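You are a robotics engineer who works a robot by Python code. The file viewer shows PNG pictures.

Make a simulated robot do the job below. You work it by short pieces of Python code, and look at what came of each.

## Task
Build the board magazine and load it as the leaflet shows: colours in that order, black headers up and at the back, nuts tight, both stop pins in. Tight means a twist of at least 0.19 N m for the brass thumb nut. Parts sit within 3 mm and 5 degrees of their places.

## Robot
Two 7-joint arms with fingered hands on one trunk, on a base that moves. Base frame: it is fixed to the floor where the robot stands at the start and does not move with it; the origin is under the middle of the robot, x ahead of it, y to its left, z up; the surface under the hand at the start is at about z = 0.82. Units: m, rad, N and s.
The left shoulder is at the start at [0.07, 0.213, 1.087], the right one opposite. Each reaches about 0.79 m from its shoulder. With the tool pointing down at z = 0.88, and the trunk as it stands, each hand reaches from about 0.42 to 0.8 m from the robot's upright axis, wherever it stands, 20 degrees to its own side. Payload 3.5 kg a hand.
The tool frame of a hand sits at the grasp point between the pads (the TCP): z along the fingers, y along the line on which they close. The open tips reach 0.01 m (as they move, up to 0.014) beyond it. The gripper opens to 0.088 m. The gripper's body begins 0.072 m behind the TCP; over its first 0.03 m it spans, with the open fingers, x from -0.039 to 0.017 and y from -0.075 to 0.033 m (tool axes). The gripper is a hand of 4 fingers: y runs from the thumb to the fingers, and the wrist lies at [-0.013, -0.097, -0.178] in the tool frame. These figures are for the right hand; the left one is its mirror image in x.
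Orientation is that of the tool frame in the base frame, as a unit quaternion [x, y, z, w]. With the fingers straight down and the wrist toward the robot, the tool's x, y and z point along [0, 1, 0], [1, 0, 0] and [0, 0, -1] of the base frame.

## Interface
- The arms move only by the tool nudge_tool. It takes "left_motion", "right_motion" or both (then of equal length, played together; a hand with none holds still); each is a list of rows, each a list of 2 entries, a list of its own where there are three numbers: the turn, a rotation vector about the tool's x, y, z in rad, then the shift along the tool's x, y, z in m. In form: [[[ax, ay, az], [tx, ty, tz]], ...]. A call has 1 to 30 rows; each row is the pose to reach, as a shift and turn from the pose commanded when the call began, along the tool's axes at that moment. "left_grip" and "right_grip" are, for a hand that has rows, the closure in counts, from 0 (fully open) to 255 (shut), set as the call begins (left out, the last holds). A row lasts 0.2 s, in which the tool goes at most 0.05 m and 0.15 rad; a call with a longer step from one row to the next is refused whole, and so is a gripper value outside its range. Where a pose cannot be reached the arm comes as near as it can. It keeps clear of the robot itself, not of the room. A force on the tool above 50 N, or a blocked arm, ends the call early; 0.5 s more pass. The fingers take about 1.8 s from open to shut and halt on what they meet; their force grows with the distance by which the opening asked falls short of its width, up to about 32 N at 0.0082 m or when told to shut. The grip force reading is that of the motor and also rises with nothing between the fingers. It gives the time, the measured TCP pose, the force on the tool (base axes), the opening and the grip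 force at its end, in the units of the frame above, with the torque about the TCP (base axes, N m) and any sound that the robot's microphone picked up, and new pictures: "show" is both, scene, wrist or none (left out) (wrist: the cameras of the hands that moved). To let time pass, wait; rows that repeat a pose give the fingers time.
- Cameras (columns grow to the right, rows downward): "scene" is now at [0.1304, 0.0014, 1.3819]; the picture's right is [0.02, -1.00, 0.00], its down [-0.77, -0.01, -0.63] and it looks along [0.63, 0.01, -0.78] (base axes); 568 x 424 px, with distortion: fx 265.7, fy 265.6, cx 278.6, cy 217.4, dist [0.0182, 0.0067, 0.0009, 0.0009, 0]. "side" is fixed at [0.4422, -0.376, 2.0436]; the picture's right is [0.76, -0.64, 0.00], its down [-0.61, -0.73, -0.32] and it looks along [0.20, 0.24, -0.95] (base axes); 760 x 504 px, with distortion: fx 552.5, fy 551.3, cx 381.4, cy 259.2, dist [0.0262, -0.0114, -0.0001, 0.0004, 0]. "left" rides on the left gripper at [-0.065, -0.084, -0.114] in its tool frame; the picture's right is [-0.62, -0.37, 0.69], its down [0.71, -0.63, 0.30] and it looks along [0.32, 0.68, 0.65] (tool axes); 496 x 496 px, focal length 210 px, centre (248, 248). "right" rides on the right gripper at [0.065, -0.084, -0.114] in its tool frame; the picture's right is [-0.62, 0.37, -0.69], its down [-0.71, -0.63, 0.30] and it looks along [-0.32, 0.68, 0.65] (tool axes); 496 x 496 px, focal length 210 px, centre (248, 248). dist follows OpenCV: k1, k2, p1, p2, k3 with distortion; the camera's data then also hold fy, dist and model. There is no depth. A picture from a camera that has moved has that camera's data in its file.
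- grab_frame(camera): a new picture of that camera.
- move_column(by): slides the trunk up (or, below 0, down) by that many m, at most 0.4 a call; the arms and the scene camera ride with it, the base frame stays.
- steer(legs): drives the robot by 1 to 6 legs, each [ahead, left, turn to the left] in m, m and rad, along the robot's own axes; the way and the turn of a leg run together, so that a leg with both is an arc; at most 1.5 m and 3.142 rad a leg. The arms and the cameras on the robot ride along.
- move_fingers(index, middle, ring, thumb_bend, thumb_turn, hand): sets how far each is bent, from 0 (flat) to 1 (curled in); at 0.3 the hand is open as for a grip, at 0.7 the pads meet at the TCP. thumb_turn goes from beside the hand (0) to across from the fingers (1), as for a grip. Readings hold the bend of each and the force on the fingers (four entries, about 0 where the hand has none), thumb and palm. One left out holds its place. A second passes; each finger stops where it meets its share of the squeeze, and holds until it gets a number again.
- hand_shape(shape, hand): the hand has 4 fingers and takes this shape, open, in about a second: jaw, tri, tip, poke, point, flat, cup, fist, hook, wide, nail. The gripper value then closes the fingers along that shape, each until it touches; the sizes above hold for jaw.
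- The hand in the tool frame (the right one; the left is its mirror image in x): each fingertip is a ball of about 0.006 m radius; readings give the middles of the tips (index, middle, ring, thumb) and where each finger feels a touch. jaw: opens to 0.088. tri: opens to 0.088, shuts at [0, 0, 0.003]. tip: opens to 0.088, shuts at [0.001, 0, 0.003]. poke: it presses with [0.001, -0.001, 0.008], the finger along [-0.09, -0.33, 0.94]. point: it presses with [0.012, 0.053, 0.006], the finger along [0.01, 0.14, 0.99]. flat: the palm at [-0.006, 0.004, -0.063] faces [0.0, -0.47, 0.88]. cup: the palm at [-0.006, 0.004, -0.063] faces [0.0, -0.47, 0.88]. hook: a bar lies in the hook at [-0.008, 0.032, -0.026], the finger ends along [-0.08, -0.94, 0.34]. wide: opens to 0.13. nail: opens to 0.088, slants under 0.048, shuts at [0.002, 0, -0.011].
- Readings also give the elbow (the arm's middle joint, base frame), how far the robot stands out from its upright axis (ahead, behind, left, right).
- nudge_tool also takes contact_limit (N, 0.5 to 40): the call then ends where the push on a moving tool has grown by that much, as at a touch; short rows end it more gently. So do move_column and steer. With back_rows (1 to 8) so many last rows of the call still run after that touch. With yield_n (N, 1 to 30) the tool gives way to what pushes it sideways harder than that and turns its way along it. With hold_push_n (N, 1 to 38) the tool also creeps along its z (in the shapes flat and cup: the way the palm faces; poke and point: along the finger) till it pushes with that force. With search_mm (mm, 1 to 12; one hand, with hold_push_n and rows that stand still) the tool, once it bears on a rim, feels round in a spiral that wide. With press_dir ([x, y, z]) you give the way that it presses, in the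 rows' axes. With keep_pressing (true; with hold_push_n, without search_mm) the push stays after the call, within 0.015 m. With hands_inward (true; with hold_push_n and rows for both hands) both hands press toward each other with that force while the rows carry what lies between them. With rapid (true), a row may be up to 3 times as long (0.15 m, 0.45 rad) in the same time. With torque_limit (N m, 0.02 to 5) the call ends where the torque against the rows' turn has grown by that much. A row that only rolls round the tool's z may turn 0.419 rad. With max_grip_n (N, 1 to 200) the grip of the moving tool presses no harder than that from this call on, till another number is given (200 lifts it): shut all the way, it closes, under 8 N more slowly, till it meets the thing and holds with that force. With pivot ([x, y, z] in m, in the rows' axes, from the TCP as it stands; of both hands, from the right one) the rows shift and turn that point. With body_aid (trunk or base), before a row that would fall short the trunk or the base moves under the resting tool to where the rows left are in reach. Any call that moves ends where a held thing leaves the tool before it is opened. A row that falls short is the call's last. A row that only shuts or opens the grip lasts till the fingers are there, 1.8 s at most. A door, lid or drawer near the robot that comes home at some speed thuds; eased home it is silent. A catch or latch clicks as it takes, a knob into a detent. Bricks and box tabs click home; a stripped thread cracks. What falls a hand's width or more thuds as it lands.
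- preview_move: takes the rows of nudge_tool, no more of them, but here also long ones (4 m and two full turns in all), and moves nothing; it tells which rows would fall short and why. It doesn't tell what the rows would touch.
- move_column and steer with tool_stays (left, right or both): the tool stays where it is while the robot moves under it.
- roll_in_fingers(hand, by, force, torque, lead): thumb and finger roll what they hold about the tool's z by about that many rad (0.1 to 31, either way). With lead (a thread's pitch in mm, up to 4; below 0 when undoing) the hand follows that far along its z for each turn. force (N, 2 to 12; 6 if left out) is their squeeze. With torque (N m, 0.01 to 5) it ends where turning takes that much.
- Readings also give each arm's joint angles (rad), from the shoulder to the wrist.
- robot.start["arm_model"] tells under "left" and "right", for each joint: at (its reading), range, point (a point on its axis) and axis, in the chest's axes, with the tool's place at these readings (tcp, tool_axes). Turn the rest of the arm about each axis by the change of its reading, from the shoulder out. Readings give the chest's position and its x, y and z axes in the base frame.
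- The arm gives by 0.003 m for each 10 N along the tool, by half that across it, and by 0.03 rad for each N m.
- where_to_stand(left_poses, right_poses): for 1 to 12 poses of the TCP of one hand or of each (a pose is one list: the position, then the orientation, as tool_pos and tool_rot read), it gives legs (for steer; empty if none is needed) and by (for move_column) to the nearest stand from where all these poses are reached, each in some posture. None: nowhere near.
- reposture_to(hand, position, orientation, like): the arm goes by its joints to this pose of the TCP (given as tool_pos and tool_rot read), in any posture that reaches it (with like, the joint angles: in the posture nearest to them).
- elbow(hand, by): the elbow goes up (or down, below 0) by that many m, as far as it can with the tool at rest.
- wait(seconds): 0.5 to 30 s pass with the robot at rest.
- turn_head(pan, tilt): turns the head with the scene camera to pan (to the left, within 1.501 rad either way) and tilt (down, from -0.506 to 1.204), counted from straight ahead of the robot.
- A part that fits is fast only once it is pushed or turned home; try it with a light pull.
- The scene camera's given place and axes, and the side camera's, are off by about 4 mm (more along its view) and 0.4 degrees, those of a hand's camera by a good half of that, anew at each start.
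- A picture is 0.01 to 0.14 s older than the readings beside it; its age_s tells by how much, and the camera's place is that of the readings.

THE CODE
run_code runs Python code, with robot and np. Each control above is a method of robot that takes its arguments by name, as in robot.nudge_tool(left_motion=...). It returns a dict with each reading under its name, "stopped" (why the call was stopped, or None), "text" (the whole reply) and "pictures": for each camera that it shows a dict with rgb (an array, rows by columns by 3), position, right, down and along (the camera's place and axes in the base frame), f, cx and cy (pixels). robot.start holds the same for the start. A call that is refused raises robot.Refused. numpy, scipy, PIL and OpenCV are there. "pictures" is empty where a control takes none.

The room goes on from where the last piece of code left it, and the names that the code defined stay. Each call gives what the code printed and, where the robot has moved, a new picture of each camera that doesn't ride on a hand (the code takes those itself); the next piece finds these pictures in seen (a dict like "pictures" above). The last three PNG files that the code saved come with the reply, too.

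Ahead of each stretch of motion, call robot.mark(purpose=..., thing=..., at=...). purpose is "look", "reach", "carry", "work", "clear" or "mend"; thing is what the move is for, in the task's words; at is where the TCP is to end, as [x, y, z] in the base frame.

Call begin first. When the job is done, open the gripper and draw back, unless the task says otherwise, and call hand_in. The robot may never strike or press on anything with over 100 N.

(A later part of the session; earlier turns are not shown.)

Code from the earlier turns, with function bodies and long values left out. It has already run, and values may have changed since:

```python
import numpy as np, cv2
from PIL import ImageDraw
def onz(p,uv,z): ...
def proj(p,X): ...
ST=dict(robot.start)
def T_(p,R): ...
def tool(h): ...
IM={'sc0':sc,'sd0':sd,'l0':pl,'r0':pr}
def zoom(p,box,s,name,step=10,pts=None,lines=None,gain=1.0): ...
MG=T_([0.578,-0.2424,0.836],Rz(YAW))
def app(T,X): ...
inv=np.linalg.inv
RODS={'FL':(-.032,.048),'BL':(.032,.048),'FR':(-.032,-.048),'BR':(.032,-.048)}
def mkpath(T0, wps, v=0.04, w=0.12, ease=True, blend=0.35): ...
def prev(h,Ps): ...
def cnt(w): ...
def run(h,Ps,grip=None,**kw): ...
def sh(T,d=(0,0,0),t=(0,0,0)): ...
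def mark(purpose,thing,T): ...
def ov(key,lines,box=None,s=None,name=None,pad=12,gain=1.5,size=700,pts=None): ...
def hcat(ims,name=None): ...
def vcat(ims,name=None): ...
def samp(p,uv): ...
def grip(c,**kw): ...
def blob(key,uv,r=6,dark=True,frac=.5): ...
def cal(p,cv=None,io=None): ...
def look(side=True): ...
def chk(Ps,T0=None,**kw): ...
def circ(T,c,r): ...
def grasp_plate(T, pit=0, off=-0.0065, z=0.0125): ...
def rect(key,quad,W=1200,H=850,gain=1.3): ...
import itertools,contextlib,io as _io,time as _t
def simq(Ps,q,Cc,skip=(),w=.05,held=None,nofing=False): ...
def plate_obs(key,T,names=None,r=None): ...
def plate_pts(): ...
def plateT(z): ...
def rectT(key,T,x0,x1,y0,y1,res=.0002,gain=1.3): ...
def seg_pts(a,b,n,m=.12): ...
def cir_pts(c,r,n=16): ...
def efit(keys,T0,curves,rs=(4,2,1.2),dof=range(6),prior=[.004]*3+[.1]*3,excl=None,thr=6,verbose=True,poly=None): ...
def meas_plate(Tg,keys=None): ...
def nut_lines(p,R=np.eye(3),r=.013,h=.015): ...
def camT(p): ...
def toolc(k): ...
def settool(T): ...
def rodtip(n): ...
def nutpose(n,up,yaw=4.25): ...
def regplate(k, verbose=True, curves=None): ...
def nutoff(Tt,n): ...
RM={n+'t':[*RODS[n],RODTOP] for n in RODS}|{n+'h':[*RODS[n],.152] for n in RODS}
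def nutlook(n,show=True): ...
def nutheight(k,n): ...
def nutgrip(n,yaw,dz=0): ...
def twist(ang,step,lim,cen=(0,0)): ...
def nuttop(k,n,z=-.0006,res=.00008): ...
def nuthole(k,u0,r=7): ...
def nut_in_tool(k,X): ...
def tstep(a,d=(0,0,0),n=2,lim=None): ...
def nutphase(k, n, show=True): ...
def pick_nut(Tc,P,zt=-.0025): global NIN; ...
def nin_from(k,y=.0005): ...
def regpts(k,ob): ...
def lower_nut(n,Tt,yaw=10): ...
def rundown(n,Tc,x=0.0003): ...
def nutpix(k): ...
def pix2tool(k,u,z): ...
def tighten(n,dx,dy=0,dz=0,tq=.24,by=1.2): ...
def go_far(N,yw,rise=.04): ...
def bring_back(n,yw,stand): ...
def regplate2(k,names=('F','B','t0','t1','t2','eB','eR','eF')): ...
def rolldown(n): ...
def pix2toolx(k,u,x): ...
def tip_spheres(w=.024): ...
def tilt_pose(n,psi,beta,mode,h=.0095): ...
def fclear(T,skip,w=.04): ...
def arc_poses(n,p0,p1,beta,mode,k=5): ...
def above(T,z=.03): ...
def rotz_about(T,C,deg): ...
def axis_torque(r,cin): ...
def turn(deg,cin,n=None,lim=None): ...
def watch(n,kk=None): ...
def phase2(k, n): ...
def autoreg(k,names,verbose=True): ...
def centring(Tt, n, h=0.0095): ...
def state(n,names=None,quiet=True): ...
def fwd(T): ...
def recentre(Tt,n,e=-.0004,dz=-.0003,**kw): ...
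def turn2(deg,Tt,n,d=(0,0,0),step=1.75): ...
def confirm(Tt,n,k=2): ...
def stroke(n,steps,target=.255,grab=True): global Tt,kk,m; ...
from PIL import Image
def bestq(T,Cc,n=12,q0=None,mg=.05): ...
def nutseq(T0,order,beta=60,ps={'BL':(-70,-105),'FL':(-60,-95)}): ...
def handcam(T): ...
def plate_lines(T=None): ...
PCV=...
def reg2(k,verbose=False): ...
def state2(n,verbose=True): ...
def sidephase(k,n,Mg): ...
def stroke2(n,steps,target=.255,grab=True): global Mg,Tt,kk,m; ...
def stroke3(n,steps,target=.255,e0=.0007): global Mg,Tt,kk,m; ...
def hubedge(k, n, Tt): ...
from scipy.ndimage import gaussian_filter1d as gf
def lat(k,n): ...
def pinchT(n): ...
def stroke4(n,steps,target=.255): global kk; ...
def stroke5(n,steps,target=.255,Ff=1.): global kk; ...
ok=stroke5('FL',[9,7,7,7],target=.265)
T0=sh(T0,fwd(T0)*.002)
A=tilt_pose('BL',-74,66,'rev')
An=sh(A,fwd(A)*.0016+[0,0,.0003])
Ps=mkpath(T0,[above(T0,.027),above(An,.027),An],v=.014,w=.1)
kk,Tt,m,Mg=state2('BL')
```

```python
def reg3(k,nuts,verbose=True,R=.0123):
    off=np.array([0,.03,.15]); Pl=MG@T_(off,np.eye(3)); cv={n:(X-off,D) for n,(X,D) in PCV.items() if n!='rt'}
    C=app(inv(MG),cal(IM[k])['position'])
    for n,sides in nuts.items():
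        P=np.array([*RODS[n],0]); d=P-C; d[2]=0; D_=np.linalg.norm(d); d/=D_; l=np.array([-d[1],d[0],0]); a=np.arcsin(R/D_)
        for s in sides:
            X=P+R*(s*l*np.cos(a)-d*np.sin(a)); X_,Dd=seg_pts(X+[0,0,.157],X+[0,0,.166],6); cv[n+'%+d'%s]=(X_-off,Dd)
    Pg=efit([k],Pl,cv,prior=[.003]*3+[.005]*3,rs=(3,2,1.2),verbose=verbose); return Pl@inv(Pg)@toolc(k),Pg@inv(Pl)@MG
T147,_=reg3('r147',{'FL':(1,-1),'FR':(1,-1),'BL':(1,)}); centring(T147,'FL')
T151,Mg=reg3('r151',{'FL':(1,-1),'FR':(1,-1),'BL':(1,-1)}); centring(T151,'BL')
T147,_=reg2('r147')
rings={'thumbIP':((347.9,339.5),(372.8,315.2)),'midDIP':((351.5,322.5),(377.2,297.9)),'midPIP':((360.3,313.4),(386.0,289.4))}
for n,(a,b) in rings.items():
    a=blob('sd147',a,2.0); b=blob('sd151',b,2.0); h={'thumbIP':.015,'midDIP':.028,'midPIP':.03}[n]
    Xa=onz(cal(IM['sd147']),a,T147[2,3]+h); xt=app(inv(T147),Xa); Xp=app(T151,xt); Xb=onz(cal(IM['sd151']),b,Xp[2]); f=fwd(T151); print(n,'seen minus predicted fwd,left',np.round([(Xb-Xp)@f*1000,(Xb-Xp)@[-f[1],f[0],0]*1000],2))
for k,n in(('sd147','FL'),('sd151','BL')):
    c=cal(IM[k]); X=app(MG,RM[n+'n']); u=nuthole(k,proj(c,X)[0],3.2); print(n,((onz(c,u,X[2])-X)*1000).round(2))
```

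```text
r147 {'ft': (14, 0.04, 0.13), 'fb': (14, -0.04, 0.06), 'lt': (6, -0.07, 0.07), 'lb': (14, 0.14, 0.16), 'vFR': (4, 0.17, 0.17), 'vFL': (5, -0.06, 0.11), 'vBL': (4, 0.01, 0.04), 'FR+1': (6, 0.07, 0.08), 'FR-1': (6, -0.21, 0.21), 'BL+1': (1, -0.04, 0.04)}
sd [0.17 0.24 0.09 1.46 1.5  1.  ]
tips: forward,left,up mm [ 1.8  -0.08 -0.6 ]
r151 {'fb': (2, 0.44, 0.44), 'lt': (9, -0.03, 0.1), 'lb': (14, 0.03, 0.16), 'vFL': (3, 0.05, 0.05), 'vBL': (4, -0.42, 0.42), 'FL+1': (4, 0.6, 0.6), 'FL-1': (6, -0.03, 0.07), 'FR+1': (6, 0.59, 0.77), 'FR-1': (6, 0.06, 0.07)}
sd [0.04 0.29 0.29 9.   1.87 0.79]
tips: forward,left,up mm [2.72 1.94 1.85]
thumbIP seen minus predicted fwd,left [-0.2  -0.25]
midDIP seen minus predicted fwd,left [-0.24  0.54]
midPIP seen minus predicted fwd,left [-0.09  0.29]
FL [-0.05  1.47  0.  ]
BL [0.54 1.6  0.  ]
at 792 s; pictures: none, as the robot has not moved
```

```python
Tt=T151; f=fwd(Tt); l=np.array([-f[1],f[0],0]); settool(Tt); Tn=sh(Tt,-.0007*f-.0021*l+[0,0,-.0017])
mark('work','brass thumb nut (rear left)',tilt_pose('BL',-100,66,'rev'))
r=run('right',[sh(Tt,(Tn[:3,3]-Tt[:3,3])/2),Tn]); kk=look(); Tt,Mg=reg3(kk[0],{'FL':(1,-1),'FR':(1,-1)}); m=centring(Tt,'BL')
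de=np.clip(.0018-m@f,-.001,.001); dz=np.clip(-m[2],-.001,.001); settool(Tt); print(de,dz)
r=run('right',[sh(Tt,f*de+[0,0,dz])]*7,grip=255)
kk=look(); Tt,Mg=reg3(kk[0],{'FL':(1,-1),'FR':(1,-1)}); m=centring(Tt,'BL'); F=np.array(r['right_wrist_force']); print('F fwd %.1f'%(F@f),r['right_fingertips'][0],r['right_fingertips'][3],r.get('right_touch'))
a=zoom(IM[kk[0]],(205,245,275,335),8,'a.png',gain=1.6)
```

```text
t 792.6 stopped: None | pos [0.6041, -0.1931, 0.9972] F [-0.3, 0.8, 0.1] M [0.0, -0.03, 0.02] w 0.0366 ff 0.1
  q [1.883, -0.241, 0.082, 1.972, 1.257, 0.478, 0.209] elbow [0.4292, -0.0127, 1.3283] chest [0.058, 0.0404, 1.2668] fingers [0.1, 0.0, 0.0, 0.0, 0.1, 0.0]
  extra {"right joints allow a turn about the tool's z of": [0.524, -2.967]}
  err mm [-1.7407  0.6567 -1.4336] deg [-0.0601  0.334   0.2804]
r152 {'ft': (14, 0.08, 0.08), 'fb': (14, -0.11, 0.11), 'lt': (8, -0.29, 0.29), 'lb': (13, 0.07, 0.13), 'vFR': (4, -0.35, 0.35), 'vFL': (5, -0.53, 0.53), 'vBL': (4, 0.12, 0.12), 'FL+1': (6, -0.78, 0.78), 'FL-1': (6, 0.11, 0.11), 'FR+1': (6, -0.84, 0.84), 'FR-1': (6, 0.04, 0.04)}
sd [0.04 0.17 0.09 1.2  1.65 0.75]
tips: forward,left,up mm [ 1.19 -1.   -0.22]
0.0006140654421820612 0.00021745552545349156
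t 795.2 stopped: None | pos [0.604, -0.1974, 0.9974] F [0.8, -3.2, -0.5] M [0.0, -0.02, -0.07] w 0.0181 ff 31.6
  q [1.885, -0.236, 0.077, 1.972, 1.253, 0.48, 0.206] elbow [0.428, -0.0131, 1.3291] chest [0.0578, 0.0408, 1.2677] fingers [28.0, 0.0, 0.0, 0.1, 28.3, 0.0]
  extra {'left_mean force': [-0.1, -0.02, 0.08], 'right_mean force': [0.51, -3.43, 0.21], 'right_touch': [[-0.0012, 0.0142, 0.0024], None, None, [0.0013, -0.0089, 0.0009]], "right joints allow a turn about the tool's z of": [0.524, -2.967]}
  err mm [-0.9682 -3.6312 -1.0719] deg [-0.1601  0.216   0.0878]
r153 {'ft': (14, 0.1, 0.13), 'fb': (14, -0.07, 0.08), 'lt': (8, -0.24, 0.29), 'lb': (14, 0.11, 0.19), 'vFR': (4, -0.36, 0.36), 'vFL': (5, -0.65, 0.65), 'vBL': (4, 0.01, 0.03), 'FL+1': (6, -0.83, 0.84), 'FL-1': (6, 0.05, 0.08), 'FR+1': (6, -0.64, 0.64), 'FR-1': (6, 0.18, 0.18)}
sd [0.03 0.16 0.08 1.3  1.61 0.7 ]
tips: forward,left,up mm [ 5.29 -1.62  0.29]
F fwd 3.3 [-0.0004, 0.0156, 0.0039] [0.0007, -0.0121, 0.0008] [[-0.0012, 0.0142, 0.0024], None, None, [0.0013, -0.0089, 0.0009]]
at 795 s; pictures: scene, side, a.png
```

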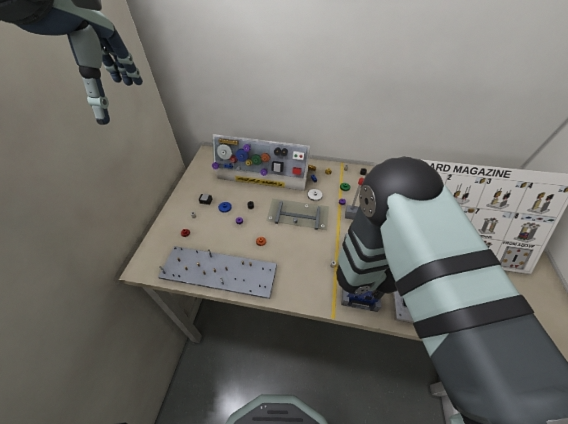

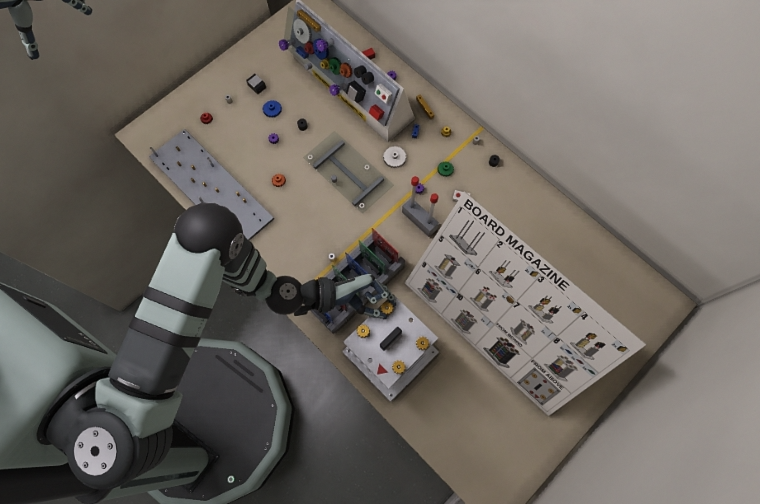

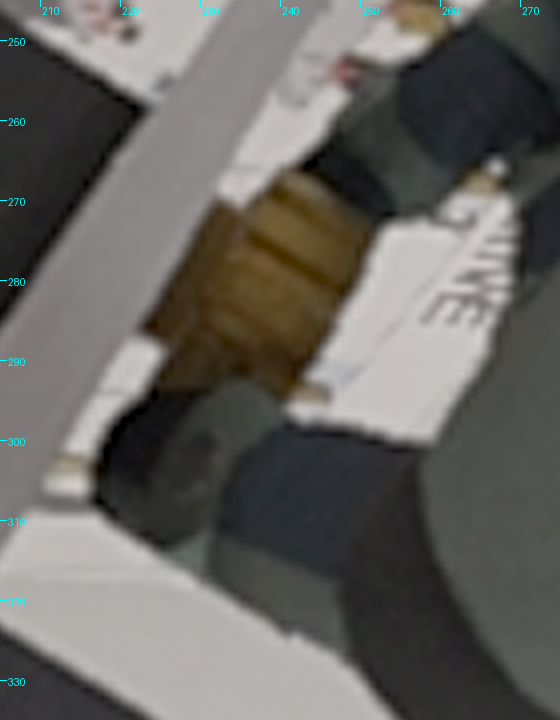

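```python
mark('mend','brass thumb nut (rear left)',tilt_pose('BL',-74,66,'rev'))
settool(Tt); r=run('right',[sh(Tt,-f*.001+l*.0005)]*4,grip=cnt(.031))
kk=look(); Tt,Mg=reg3(kk[0],{'FL':(1,-1),'FR':(1,-1)}); m=centring(Tt,'BL')
def sidecheck(ks,Tt,n):
    o=[]
    for nm,(a,_) in rings.items():
        a=blob('sd147',a,2.0); h={'thumbIP':.015,'midDIP':.028,'midPIP':.03}[nm]; xt=app(inv(T147),onz(cal(IM['sd147']),a,T147[2,3]+h)); Xp=app(Tt,xt); c=cal(IM[ks]); Xb=onz(c,blob(ks,proj(c,Xp)[0],2.0),Xp[2]); f=fwd(Tt); o.append([(Xb-Xp)@f*1000,(Xb-Xp)@[-f[1],f[0],0]*1000])
    print('side camera minus fit, fwd/left',np.round(o,2).tolist())
sidecheck(kk[1],Tt,'BL')
T152,_=reg3('r152',{'FL':(1,-1),'FR':(1,-1)},False); sidecheck('sd152',T152,'BL')
hcat([zoom(IM[k],(205,245,275,335),6,None,gain=1.6) for k in('r147','r152',kk[0])],'a.png')
```

```text
t 796.5 stopped: None | pos [0.6049, -0.1932, 0.9982] F [0.6, 0.1, 0.5] M [-0.03, -0.02, -0.01] w 0.0343 ff 0.1
  q [1.887, -0.239, 0.082, 1.972, 1.253, 0.478, 0.204] elbow [0.4295, -0.0153, 1.33] chest [0.0572, 0.0409, 1.2681] fingers [0.0, 0.0, 0.0, 0.0, 0.0, 0.0]
  extra {'left_mean force': [0.2, 0.08, -0.36], 'right_mean force': [-0.14, -0.74, 0.1], "right joints allow a turn about the tool's z of": [0.524, -2.967]}
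  err mm [-0.6041  2.9878 -0.5617] deg [0.1671 0.067  0.6585]
r154 {'ft': (14, 0.06, 0.09), 'fb': (14, -0.06, 0.07), 'lt': (8, -0.4, 0.4), 'lb': (14, 0.1, 0.11), 'vFR': (4, -0.27, 0.27), 'vFL': (4, -0.66, 0.66), 'vBL': (4, -0.08, 0.08), 'FL+1': (5, -1.0, 1.0), 'FL-1': (5, 0.07, 0.07), 'FR+1': (3, -0.57, 0.57), 'FR-1': (6, 0.1, 0.1)}
sd [0.03 0.16 0.08 1.35 1.52 0.64]
tips: forward,left,up mm [ 1.36 -0.01  0.74]
side camera minus fit, fwd/left [[0.07, 0.79], [-2.61, -1.56], [0.03, -2.72]]
side camera minus fit, fwd/left [[0.39, 0.1], [0.52, 0.56], [0.53, 0.3]]
at 796 s; pictures: scene, side, a.png
```

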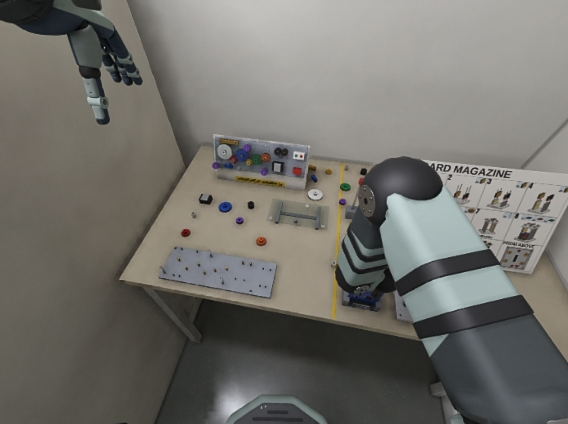

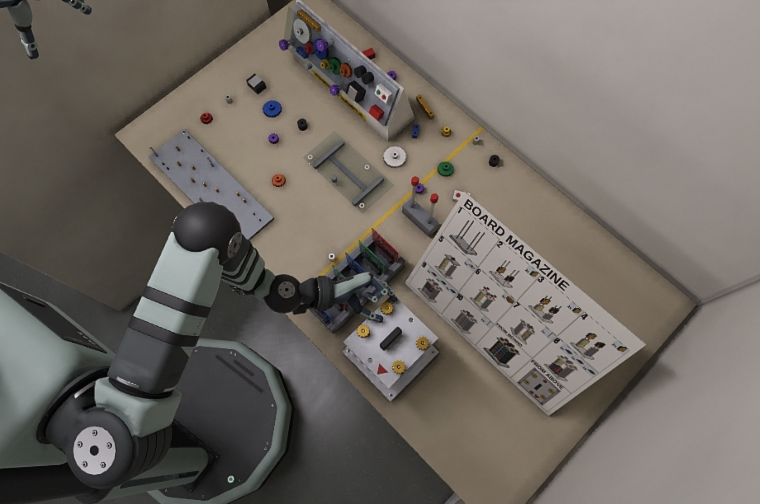

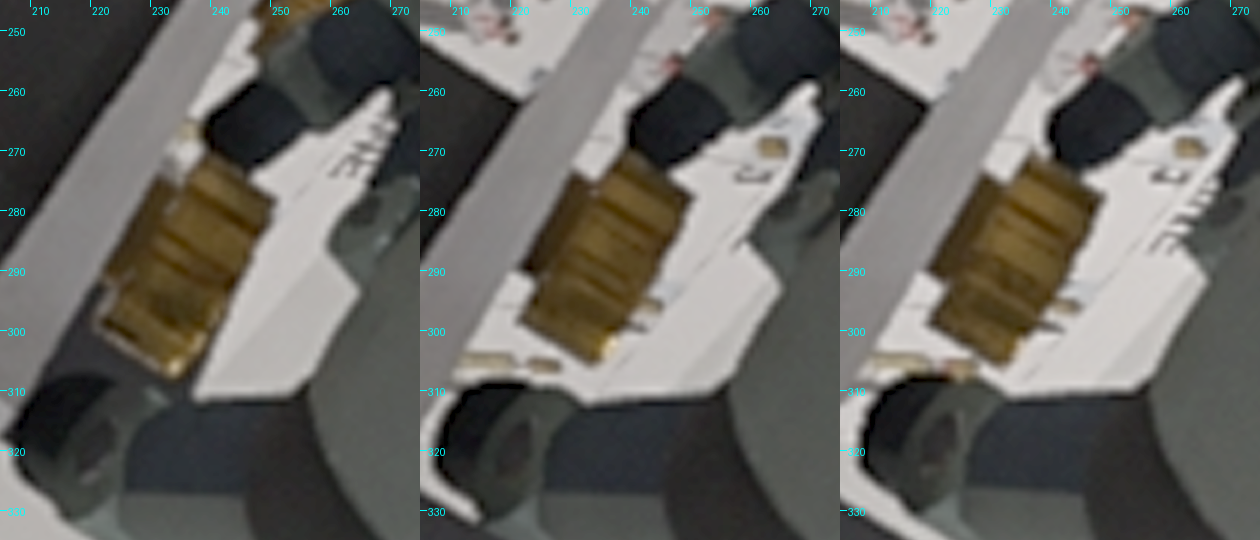

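```python
mark('work','brass thumb nut (rear left)',tilt_pose('BL',-95,66,'rev'))
settool(Tt); r=run('right',[sh(Tt,(0,0,-.0005))]*7,grip=255)
kk=look(); Tt,Mg=reg3(kk[0],{'FL':(1,-1),'FR':(1,-1)},False); m=centring(Tt,'BL'); F=np.array(r['right_wrist_force']); print('F fwd %.1f'%(F@f),r['right_fingertips'][0],r['right_fingertips'][3],r.get('right_touch'))
a=zoom(IM[kk[0]],(205,245,275,335),8,'a.png',gain=1.6)
if -.3<F@f<2.4 and .0005<m@f<.0032:
    ok=stroke5('BL',[9,7,7,7],target=.265,Ff=F@f); print(ok)
```

```text
t 798.8 stopped: None | pos [0.6062, -0.1932, 0.9976] F [-1.2, -1.0, 1.0] M [0.02, -0.01, 0.08] w 0.018 ff 31.5
  q [1.881, -0.239, 0.079, 1.969, 1.253, 0.482, 0.206] elbow [0.4307, -0.0116, 1.3268] chest [0.0567, 0.0404, 1.2681] fingers [27.5, 0.1, 0.1, 0.0, 29.1, 0.0]
  extra {'left_mean force': [-0.18, -0.12, -0.17], 'right_mean force': [-0.76, -1.2, 1.22], 'right_touch': [[0.0008, 0.0137, 0.003], None, None, [-0.0002, -0.011, 0.0009]], "right joints allow a turn about the tool's z of": [0.524, -2.967]}
  err mm [ 0.4001 -0.1241 -1.1155] deg [ 0.0546 -0.0184  0.4762]
tips: forward,left,up mm [ 2.29 -0.35 -0.06]
F fwd 0.6 [0.0001, 0.0163, 0.0033] [-0.0004, -0.0138, 0.0027] [[0.0008, 0.0137, 0.003], None, None, [-0.0002, -0.011, 0.0009]]
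t 800.1 None psi -82.9 Taxis 0.080 M [-0.02, -0.03, 0.07] F fwd,left,up [ 4.5 -2.8  1.8] ff 25.1 28.7 tips [0.0003, 0.0147, 0.0025] [-0.001, -0.0128, 0.0023]
   shift 0.4 q [1.876, -0.229, 0.11, 1.852, 1.26, 0.298, 0.147] [[0.0013, 0.0128, 0.0023], None, None, [0.0002, -0.0101, -0.0004]]
   reg fwd 6.13 left 0.29 up -0.67  L 5.67  hub 7.05 -6.80
t 801.2 None psi -89.8 Taxis 0.185 M [-0.01, -0.01, 0.18] F fwd,left,up [ 6.4 -1.5  1.8] ff 26.5 28.9 tips [-0.0008, 0.0143, 0.002] [0.0006, -0.0122, 0.0016]
   shift -0.6 q [1.866, -0.222, 0.124, 1.754, 1.274, 0.162, 0.099] [[-0.0003, 0.0134, 0.0025], None, None, [-0.0003, -0.0106, 0.0]]
   reg fwd 6.63 left 0.57 up -0.04  L 5.74  hub 8.20 -6.80
t 802.4 None psi -97.2 Taxis 0.057 M [-0.02, 0.01, 0.04] F fwd,left,up [12.6 -2.   2.7] ff 25.0 26.5 tips [0.0002, 0.0125, 0.0018] [-0.0003, -0.0108, 0.0007]
   shift -0.8 q [1.836, -0.215, 0.126, 1.635, 1.299, 0.026, 0.047] [[0.0007, 0.012, 0.0002], None, None, [0.0013, -0.0084, -0.0029]]
   reg fwd 9.60 left -2.43 up -1.89  L 13.38  hub 6.60 -7.75
slip?
t 804.7 stopped: None | pos [0.6034, -0.1982, 0.9981] F [0.2, 0.1, 0.4] M [0.01, -0.01, -0.05] w 0.0368 ff 0.1
  q [1.841, -0.215, 0.127, 1.644, 1.299, 0.028, 0.052] elbow [0.434, -0.0185, 1.3155] chest [0.0568, 0.0406, 1.2686] fingers [0.0, 0.0, 0.0, 0.0, 0.0, 0.0]
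  extra {'left_mean force': [-0.2, -0.06, 0.0], 'right_mean force': [-0.85, -7.12, 0.15], "right joints allow a turn about the tool's z of": [0.524, -2.967]}
False
at 805 s; pictures: scene, side, a.png
```

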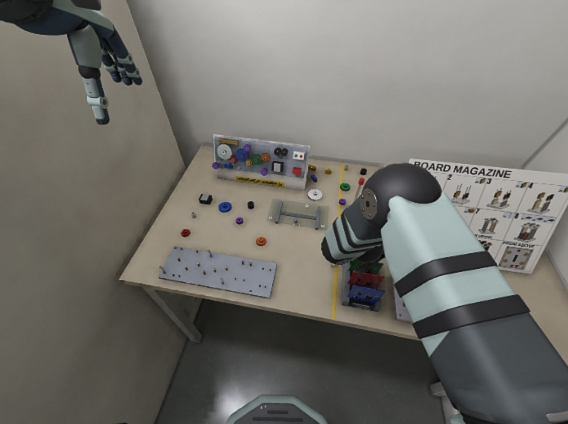

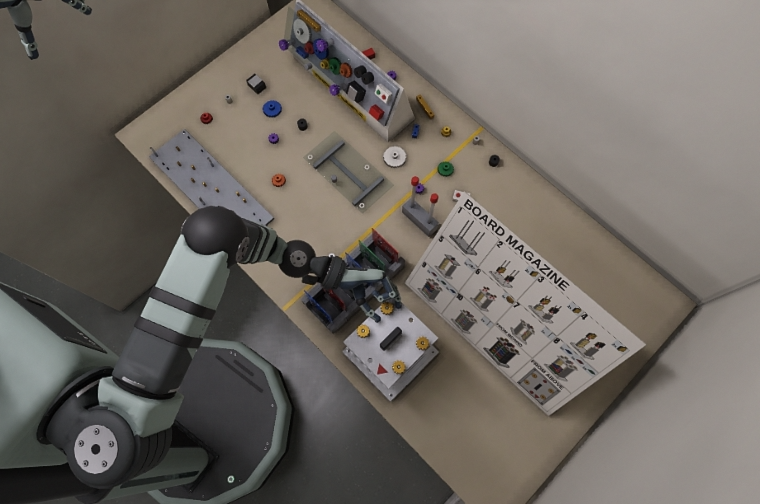

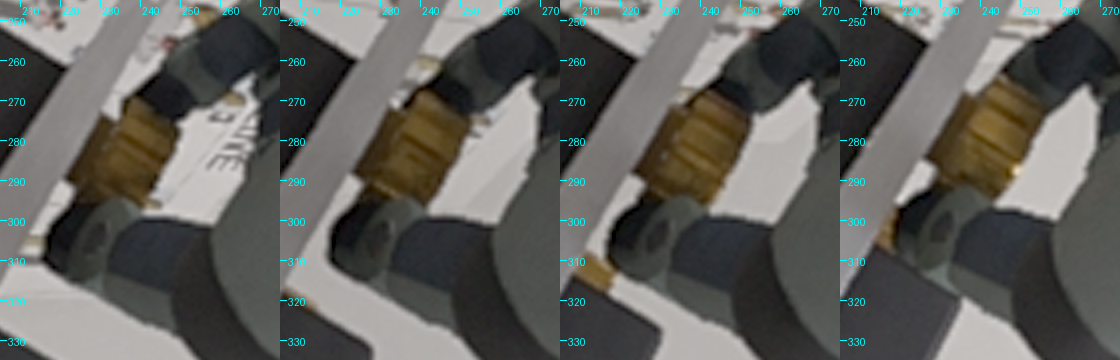

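```python
for k in('r127','r128','r129','r130','r131'):
    for n in('FL','BL','BR','FR'):
        try:
            with contextlib.redirect_stdout(_io.StringIO()): ph=nutphase(k,n)
            print(k,n,'n=%d phase %.1f amp %.1f'%(ph[1],ph[2],ph[0]),end=' | ')
        except Exception as e: print(k,n,'err',end=' | ')
    print()
def topphase(k,n):
    c=cal(IM[k]); X=app(MG,RM[n+'n']); P=onz(c,nuthole(k,proj(c,X)[0],3.2),X[2]); A_=np.radians(np.arange(0,360,2.)); rr=np.arange(.0105,.0141,.0003)
    Xs=P+np.stack([np.cos(A_)[:,None]*rr,np.sin(A_)[:,None]*rr,0*A_[:,None]*rr],-1); I=samp(IM[k],proj(c,Xs.reshape(-1,3)).reshape(len(A_),len(rr),2)).mean(-1).mean(1); I-=gf(I,10,mode='wrap')
    z=np.sum(I*np.exp(12j*A_)); return round(np.degrees(np.angle(z))/12%30,1),round(abs(z))
kk=look()
for k in('sd125','sd128','sd132','sd140','sd147','sd151','sd154',kk[1]): print(k,{n:topphase(k,n) for n in('FL','BL','FR','BR')})
hcat([nuttop('r128',n,res=.00012) for n in('FL','BL','FR','BR')],'a.png')
```

```text
r127 FL n=11 phase 32.3 amp 106.1 | r127 BL n=12 phase 0.8 amp 112.0 | r127 BR n=12 phase 5.0 amp 132.2 | r127 FR n=12 phase 2.4 amp 235.9 | 
r128 FL n=13 phase 11.4 amp 33.9 | r128 BL n=13 phase 16.0 amp 38.2 | r128 BR n=12 phase 4.9 amp 108.2 | r128 FR n=12 phase 2.7 amp 128.5 | 
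r129 FL n=13 phase 11.0 amp 30.5 | r129 BL n=13 phase 16.6 amp 40.6 | r129 BR n=12 phase 5.8 amp 129.2 | r129 FR n=12 phase 3.1 amp 124.3 | 
r130 FL n=11 phase 31.1 amp 90.7 | r130 BL n=10 phase 6.3 amp 33.9 | r130 BR n=12 phase 28.3 amp 122.1 | r130 FR n=12 phase 2.3 amp 195.6 | 
r131 FL n=12 phase 4.1 amp 112.9 | r131 BL n=14 phase 1.4 amp 53.6 | r131 BR n=12 phase 18.5 amp 120.5 | r131 FR n=12 phase 2.7 amp 214.3 | 
sd125 {'FL': (np.float64(3.9), 172), 'BL': (np.float64(10.9), 227), 'FR': (np.float64(25.7), 134), 'BR': (np.float64(14.7), 452)}
sd128 {'FL': (np.float64(7.6), 85), 'BL': (np.float64(10.9), 249), 'FR': (np.float64(29.4), 65), 'BR': (np.float64(0.6), 326)}
sd132 {'FL': (np.float64(1.4), 287), 'BL': (np.float64(11.4), 242), 'FR': (np.float64(3.5), 104), 'BR': (np.float64(17.1), 152)}
sd140 {'FL': (np.float64(2.7), 469), 'BL': (np.float64(10.7), 283), 'FR': (np.float64(29.0), 122), 'BR': (np.float64(17.9), 190)}
sd147 {'FL': (np.float64(2.4), 654), 'BL': (np.float64(11.0), 267), 'FR': (np.float64(29.3), 96), 'BR': (np.float64(17.9), 169)}
sd151 {'FL': (np.float64(29.9), 425), 'BL': (np.float64(13.1), 447), 'FR': (np.float64(2.2), 160), 'BR': (np.float64(17.3), 183)}
sd154 {'FL': (np.float64(29.7), 467), 'BL': (np.float64(13.2), 568), 'FR': (np.float64(0.5), 155), 'BR': (np.float64(17.7), 209)}
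sd159 {'FL': (np.float64(0.1), 401), 'BL': (np.float64(27.7), 182), 'FR': (np.float64(1.3), 176), 'BR': (np.float64(17.7), 192)}
at 805 s; pictures: a.png
```

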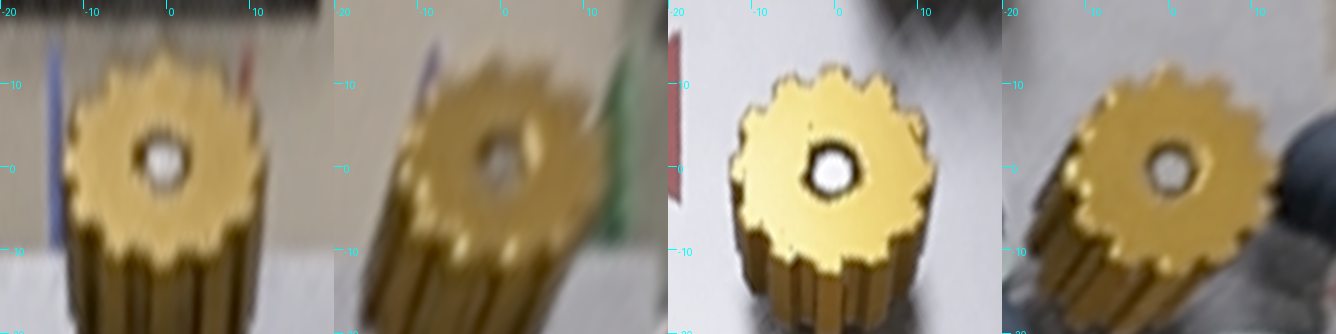

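```python
def sideprof(k,n,Mg,span=60):
    c=cal(IM[k]); P=app(Mg,[*RODS[n],0]); d=c['position']-P; az=np.arctan2(d[1],d[0]); A_=az+np.radians(np.arange(-span,span+.1,.5)); zz=np.arange(.1665,.1555,-.0001)
    X=P+np.stack([np.cos(A_)[None,:]*.0118+0*zz[:,None],np.sin(A_)[None,:]*.0118+0*zz[:,None],0*A_[None,:]+zz[:,None]],-1)
    I=samp(IM[k],proj(c,X.reshape(-1,3)).reshape(len(zz),len(A_),2)); I=(255*(np.clip(I,0,255)/255)**.55).astype(np.uint8); t=Image.fromarray(I).resize((len(A_)*3,len(zz)),Image.BICUBIC); dr=ImageDraw.Draw(t); Ad=np.degrees(A_)
    for a in range(int(np.ceil(Ad[0]/30))*30,int(Ad[-1]),30): x=(a-Ad[0])*6; dr.line([(x,0),(x,15)],fill=(0,255,255)); dr.text((x+2,2),str(a),fill=(0,255,255))
    dr.text((2,95),k+n,fill=(255,255,255)); return t
ims=[]
for k,n in(('r140','FL'),('r147','FL'),('r151','BL'),('r152','BL'),('r154','BL'),(kk[0],'BL')):
    if n=='FL': T_t,Mg=reg2(k)
    else: T_t,Mg=reg3(k,{'FL':(1,-1),'FR':(1,-1)} if k!=kk[0] else {'FL':(1,-1),'BL':(1,-1)},False)
    print(k,n,sidephase(k,n,Mg),np.round(hubedge(k,n,T_t)[:2],4)); ims.append(sideprof(k,n,Mg))
Tt=T_t; centring(Tt,'BL')
vcat(ims,'a.png'); ov(kk[0],plate_lines(Mg),box=(125,215,295,455),s=4,name='b.png')
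hcat([nuttop(k,'BL',res=.0001) for k in('sd140','sd154',kk[1])]+[nuttop('sd140','FL',res=.0001)],'c.png')
```

```text
r140 FL (np.float64(3.445494479323772), np.float64(94.66579088675039)) [ 0.0071 -0.0068]
r147 FL (np.float64(1.1680342799073535), np.float64(92.08594018328266)) [ 0.0099 -0.0062]
r151 BL (np.float64(8.319448368381542), np.float64(108.13801110824515)) [ 0.0067 -0.0073]
r152 BL (np.float64(9.767296490516555), np.float64(65.41693162937709)) [ 0.0071 -0.007 ]
r154 BL (np.float64(11.733728193673867), np.float64(165.6221341368526)) [ 0.0071 -0.0071]
r159 BL (np.float64(16.123577919879537), np.float64(168.4373941661414)) [ 0.0072 -0.0071]
tips: forward,left,up mm [ 8.   -1.08 -0.21]
r159 box (125, 215, 295, 455) s 4
at 805 s; pictures: a.png, b.png, c.png
```

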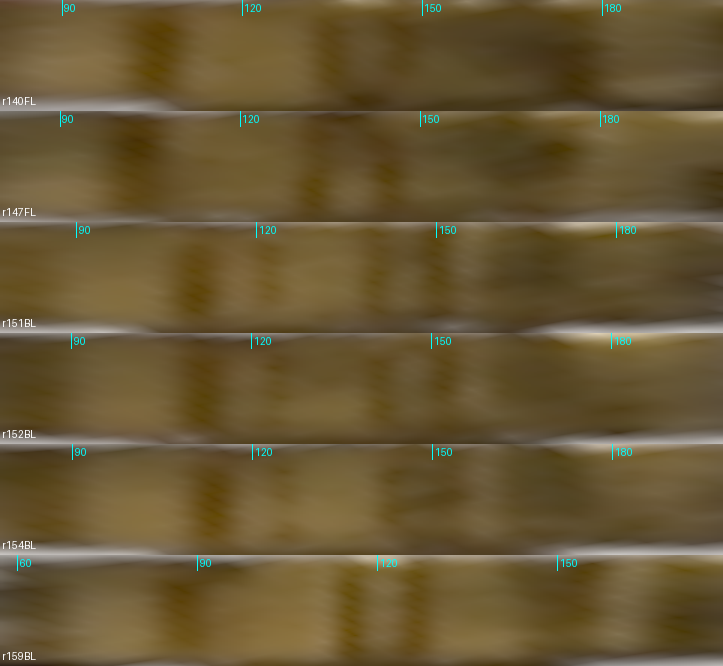

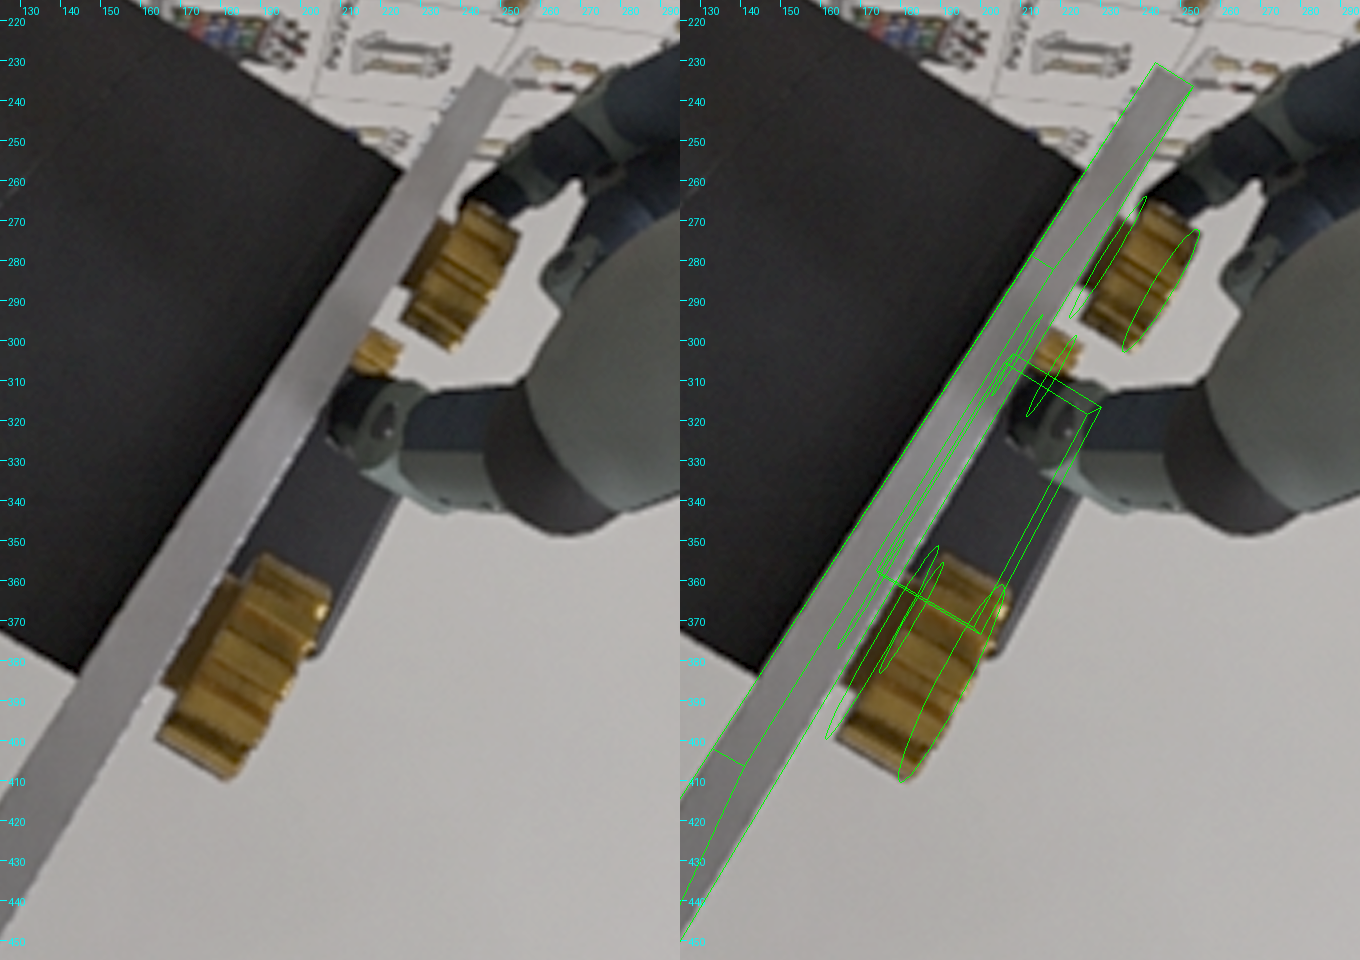

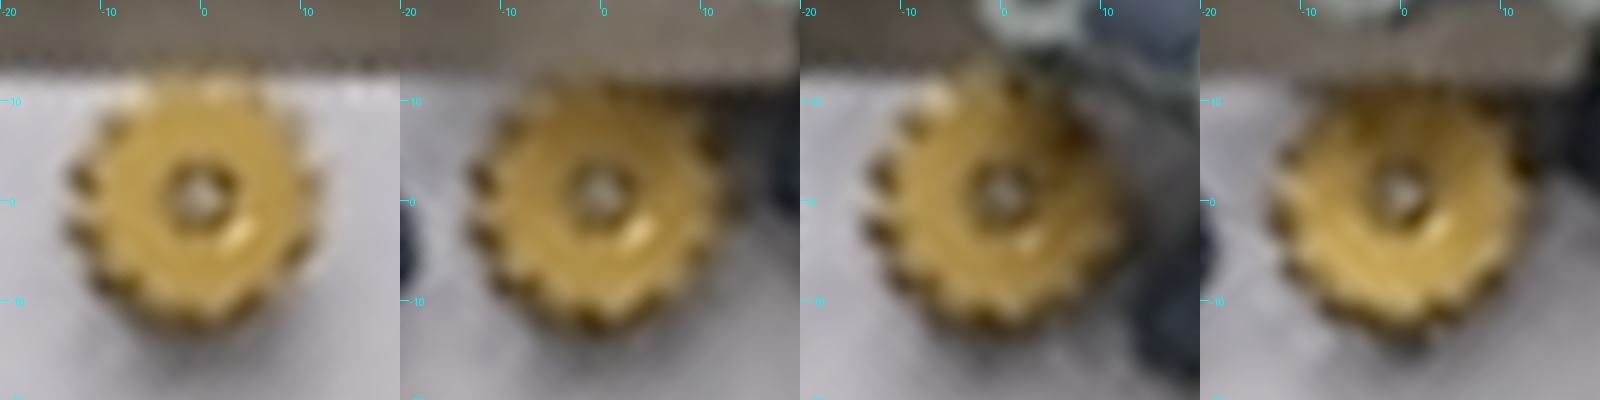

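```python
Tcmd=tilt_pose('BL',-97.2,66,'rev'); Tcmd[:3,:3]=Tt[:3,:3]; Tcmd=sh(Tcmd,fwd(Tcmd)*.0005); settool(Tcmd)
A=tilt_pose('BL',-92.5,66,'rev'); An=sh(A,fwd(A)*.0012)
prev('right',[An]+[tilt_pose('BL',p,66,'rev') for p in range(-95,-120,-3)]); print(fclear(tilt_pose('BL',-118,66,'rev'),('nutBL',),.025)); chk([tilt_pose('BL',-118,66,'rev')],skip=('nutBL','rodBL'),nofing=True)
mark('mend','brass thumb nut (rear left)',An)
r=run('right',mkpath(Tcmd,[An],v=.003,w=.04)+[An]*2)
kk=look(); Tt,Mg=reg3(kk[0],{'FL':(1,-1),'BL':(1,-1)}); m=centring(Tt,'BL'); sidecheck(kk[1],Tt,'BL'); print(np.round(hubedge(kk[0],'BL',Tt)[:2],4), 'psi',np.degrees(np.arctan2(Tt[1,2],Tt[0,2])))
hcat([zoom(IM[k],(205,245,275,335),6,None,gain=1.6) for k in('r147','r154',kk[0])],'a.png'); sideprof(kk[0],'BL',Mg).save('b.png')
```

```text
every row is in reach
(0.013, 'plate')
3 rows; ik err 0.0001; margin 0.04; q [ 1.67 -0.23  0.04  1.13  1.43 -0.39 -0.2 ] elbow [ 0.437 -0.013  1.268] 
   [(0.038, 'plate', 'hand', 2), (0.04, 'brd2', 'cam', 0), (0.043, 'brd3', 'cam', 1), (0.053, 'brd4', 'cam', 2), (0.054, 'brd1', 'cam', 0), (0.055, 'stackL', 'hand', 0)]
t 806.0 stopped: None | pos [0.6067, -0.1932, 0.9983] F [-0.2, 0.2, -0.6] M [0.04, 0.0, -0.02] w 0.036 ff 0.1
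  q [1.881, -0.213, 0.138, 1.738, 1.262, 0.129, 0.093] elbow [0.4335, -0.0179, 1.3297] chest [0.0569, 0.0411, 1.2686] fingers [0.0, 0.0, 0.0, 0.1, 0.0, 0.1]
  extra {'left_mean force': [-0.24, 0.07, 0.29], 'right_mean force': [-0.09, 0.27, 0.08], "right joints allow a turn about the tool's z of": [0.524, -3.316]}
  err mm [ 0.3738 -0.0736 -0.3672] deg [ 1.7217 -0.0606  0.6784]
r160 {'ft': (14, -0.02, 0.14), 'lt': (9, -0.56, 0.61), 'lb': (14, 0.07, 0.18), 'vFL': (5, -0.04, 0.04), 'vBL': (4, -0.07, 0.08), 'FL+1': (6, -0.02, 0.04), 'FL-1': (6, 0.09, 0.1)}
sd [0.06 0.14 0.09 1.72 1.64 3.71]
tips: forward,left,up mm [ 1.48  0.35 -0.38]
side camera minus fit, fwd/left [[0.02, -0.32], [0.24, 0.09], [0.26, -0.09]]
[ 0.007  -0.0071] psi -91.580880749413
at 806 s; pictures: scene, side, a.png, b.png
```

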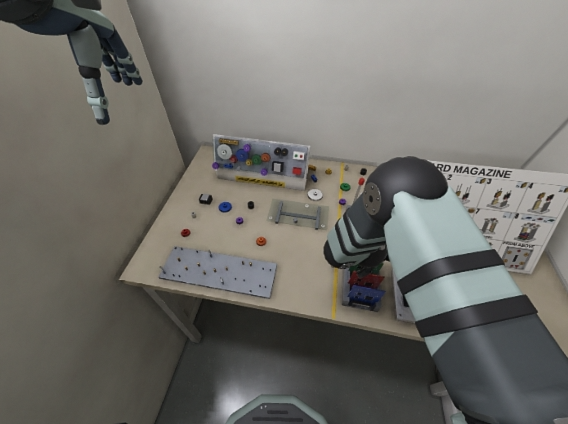

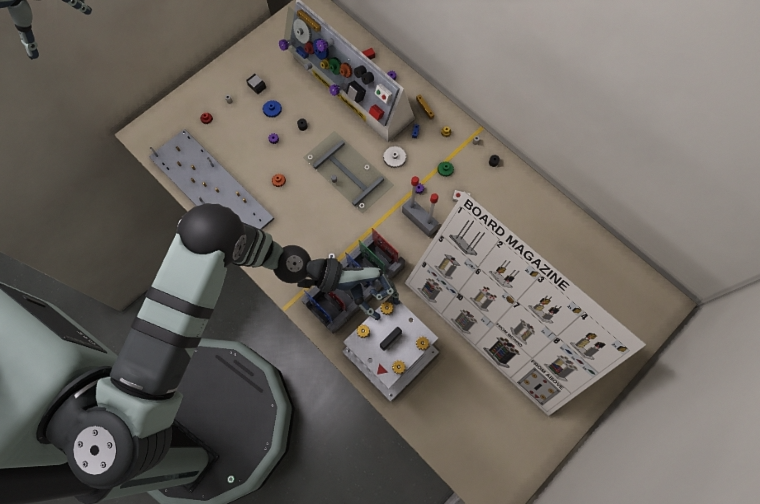

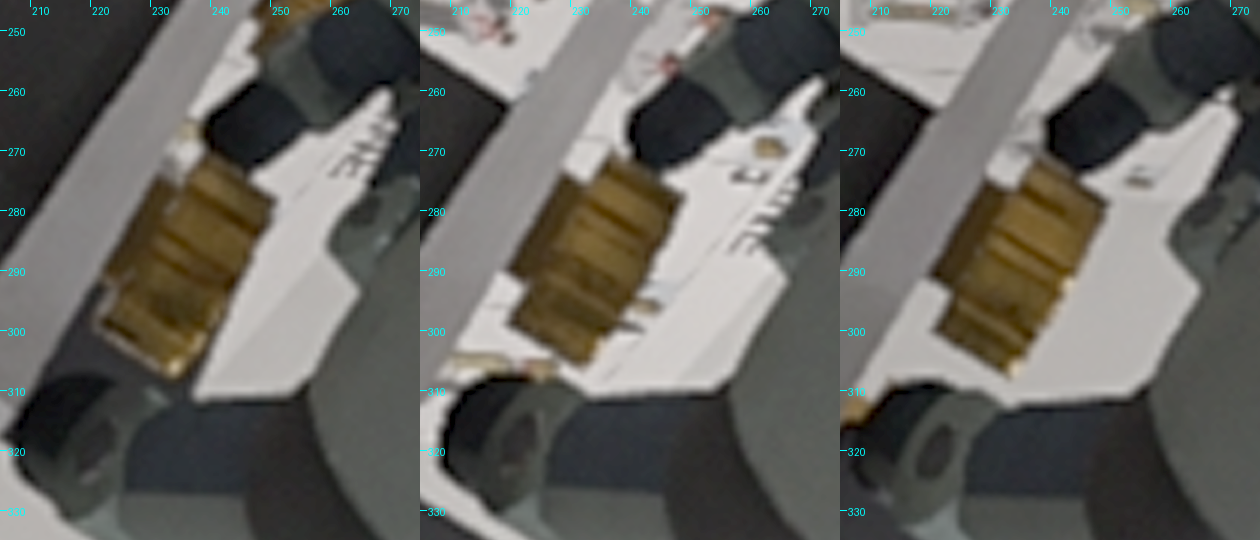

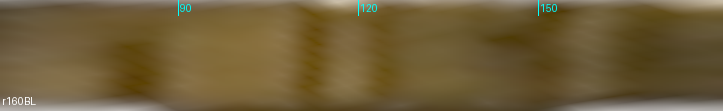

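```python
mark('work','brass thumb nut (rear left)',tilt_pose('BL',-110,66,'rev'))
f=fwd(Tt); settool(Tt); r=run('right',[sh(Tt,np.array([0,0,.0004])-f*.0002)]*7,grip=255)
kk=look(); Tt,Mg=reg3(kk[0],{'FL':(1,-1),'BL':(1,)},False); m=centring(Tt,'BL'); F=np.array(r['right_wrist_force']); print('F fwd %.1f'%(F@f),r['right_fingertips'][0],r['right_fingertips'][3],r.get('right_touch'))
a=zoom(IM[kk[0]],(205,245,275,335),8,'a.png',gain=1.6)
if -1<F@f<2.4 and .0002<m@f<.0028:
    ok=stroke5('BL',[9,7,6],target=.265,Ff=max(F@f,1.2)); print(ok)
```

```text
t 808.3 stopped: None | pos [0.6055, -0.1923, 0.999] F [-0.8, -0.2, 0.9] M [-0.02, 0.02, -0.08] w 0.0165 ff 32.0
  q [1.881, -0.213, 0.138, 1.737, 1.262, 0.126, 0.091] elbow [0.4301, -0.0205, 1.3266] chest [0.0564, 0.0409, 1.2686] fingers [29.4, 0.1, 0.0, 0.0, 30.5, 0.1]
  extra {'left_mean force': [0.09, -0.08, 0.23], 'right_mean force': [-0.6, -0.29, 0.32], 'right_touch': [[0.0, 0.0132, 0.0032], None, None, [-0.0006, -0.0111, 0.0025]], "right joints allow a turn about the tool's z of": [0.524, -3.316]}
  err mm [-0.9729  0.6208  0.4416] deg [ 0.3248  0.0978 -0.2382]
tips: forward,left,up mm [ 1.84 -0.26 -0.27]
F fwd 0.2 [-0.0001, 0.0153, 0.0029] [0.0005, -0.0138, 0.0018] [[0.0, 0.0132, 0.0032], None, None, [-0.0006, -0.0111, 0.0025]]
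t 809.7 None psi -100.4 Taxis 0.078 M [-0.02, -0.05, 0.08] F fwd,left,up [1.2 0.8 0.1] ff 30.4 29.4 tips [-0.0001, 0.0153, 0.0029] [0.0006, -0.0147, 0.0018]
   shift 0.2 q [1.85, -0.208, 0.14, 1.593, 1.292, -0.035, 0.031] [[-0.0004, 0.0118, 0.0036], None, None, [-0.0003, -0.0121, 0.0019]]
   reg fwd 1.80 left 0.52 up -0.54  L 1.00  hub 6.95 -7.20
t 811.0 None psi -107.2 Taxis 0.261 M [-0.01, -0.12, 0.26] F fwd,left,up [2.  0.9 0.6] ff 30.5 30.9 tips [0.0019, 0.0133, 0.0031] [-0.0013, -0.0149, 0.0023]
   shift 0.2 q [1.798, -0.241, 0.08, 1.456, 1.29, -0.195, 0.0] [[0.0017, 0.0113, 0.003], None, None, [-0.0007, -0.0124, 0.0024]]
   reg fwd 1.60 left 0.74 up -1.03  L 0.46  hub 7.00 -7.10
t 811.9 None psi -113.1 Taxis 0.312 M [-0.04, -0.08, 0.31] F fwd,left,up [ 1.8 -0.8  1.7] ff 30.5 31.1 tips [0.0019, 0.0133, 0.0031] [-0.0013, -0.0149, 0.0023]
   shift -0.0 q [1.754, -0.239, 0.054, 1.328, 1.321, -0.307, -0.059] [[0.0006, 0.0119, 0.0036], None, None, [-0.0003, -0.0116, 0.0013]]
   reg fwd 1.64 left 0.91 up -0.99  L 0.24  hub 7.05 -8.80
True
at 812 s; pictures: scene, side, a.png
```

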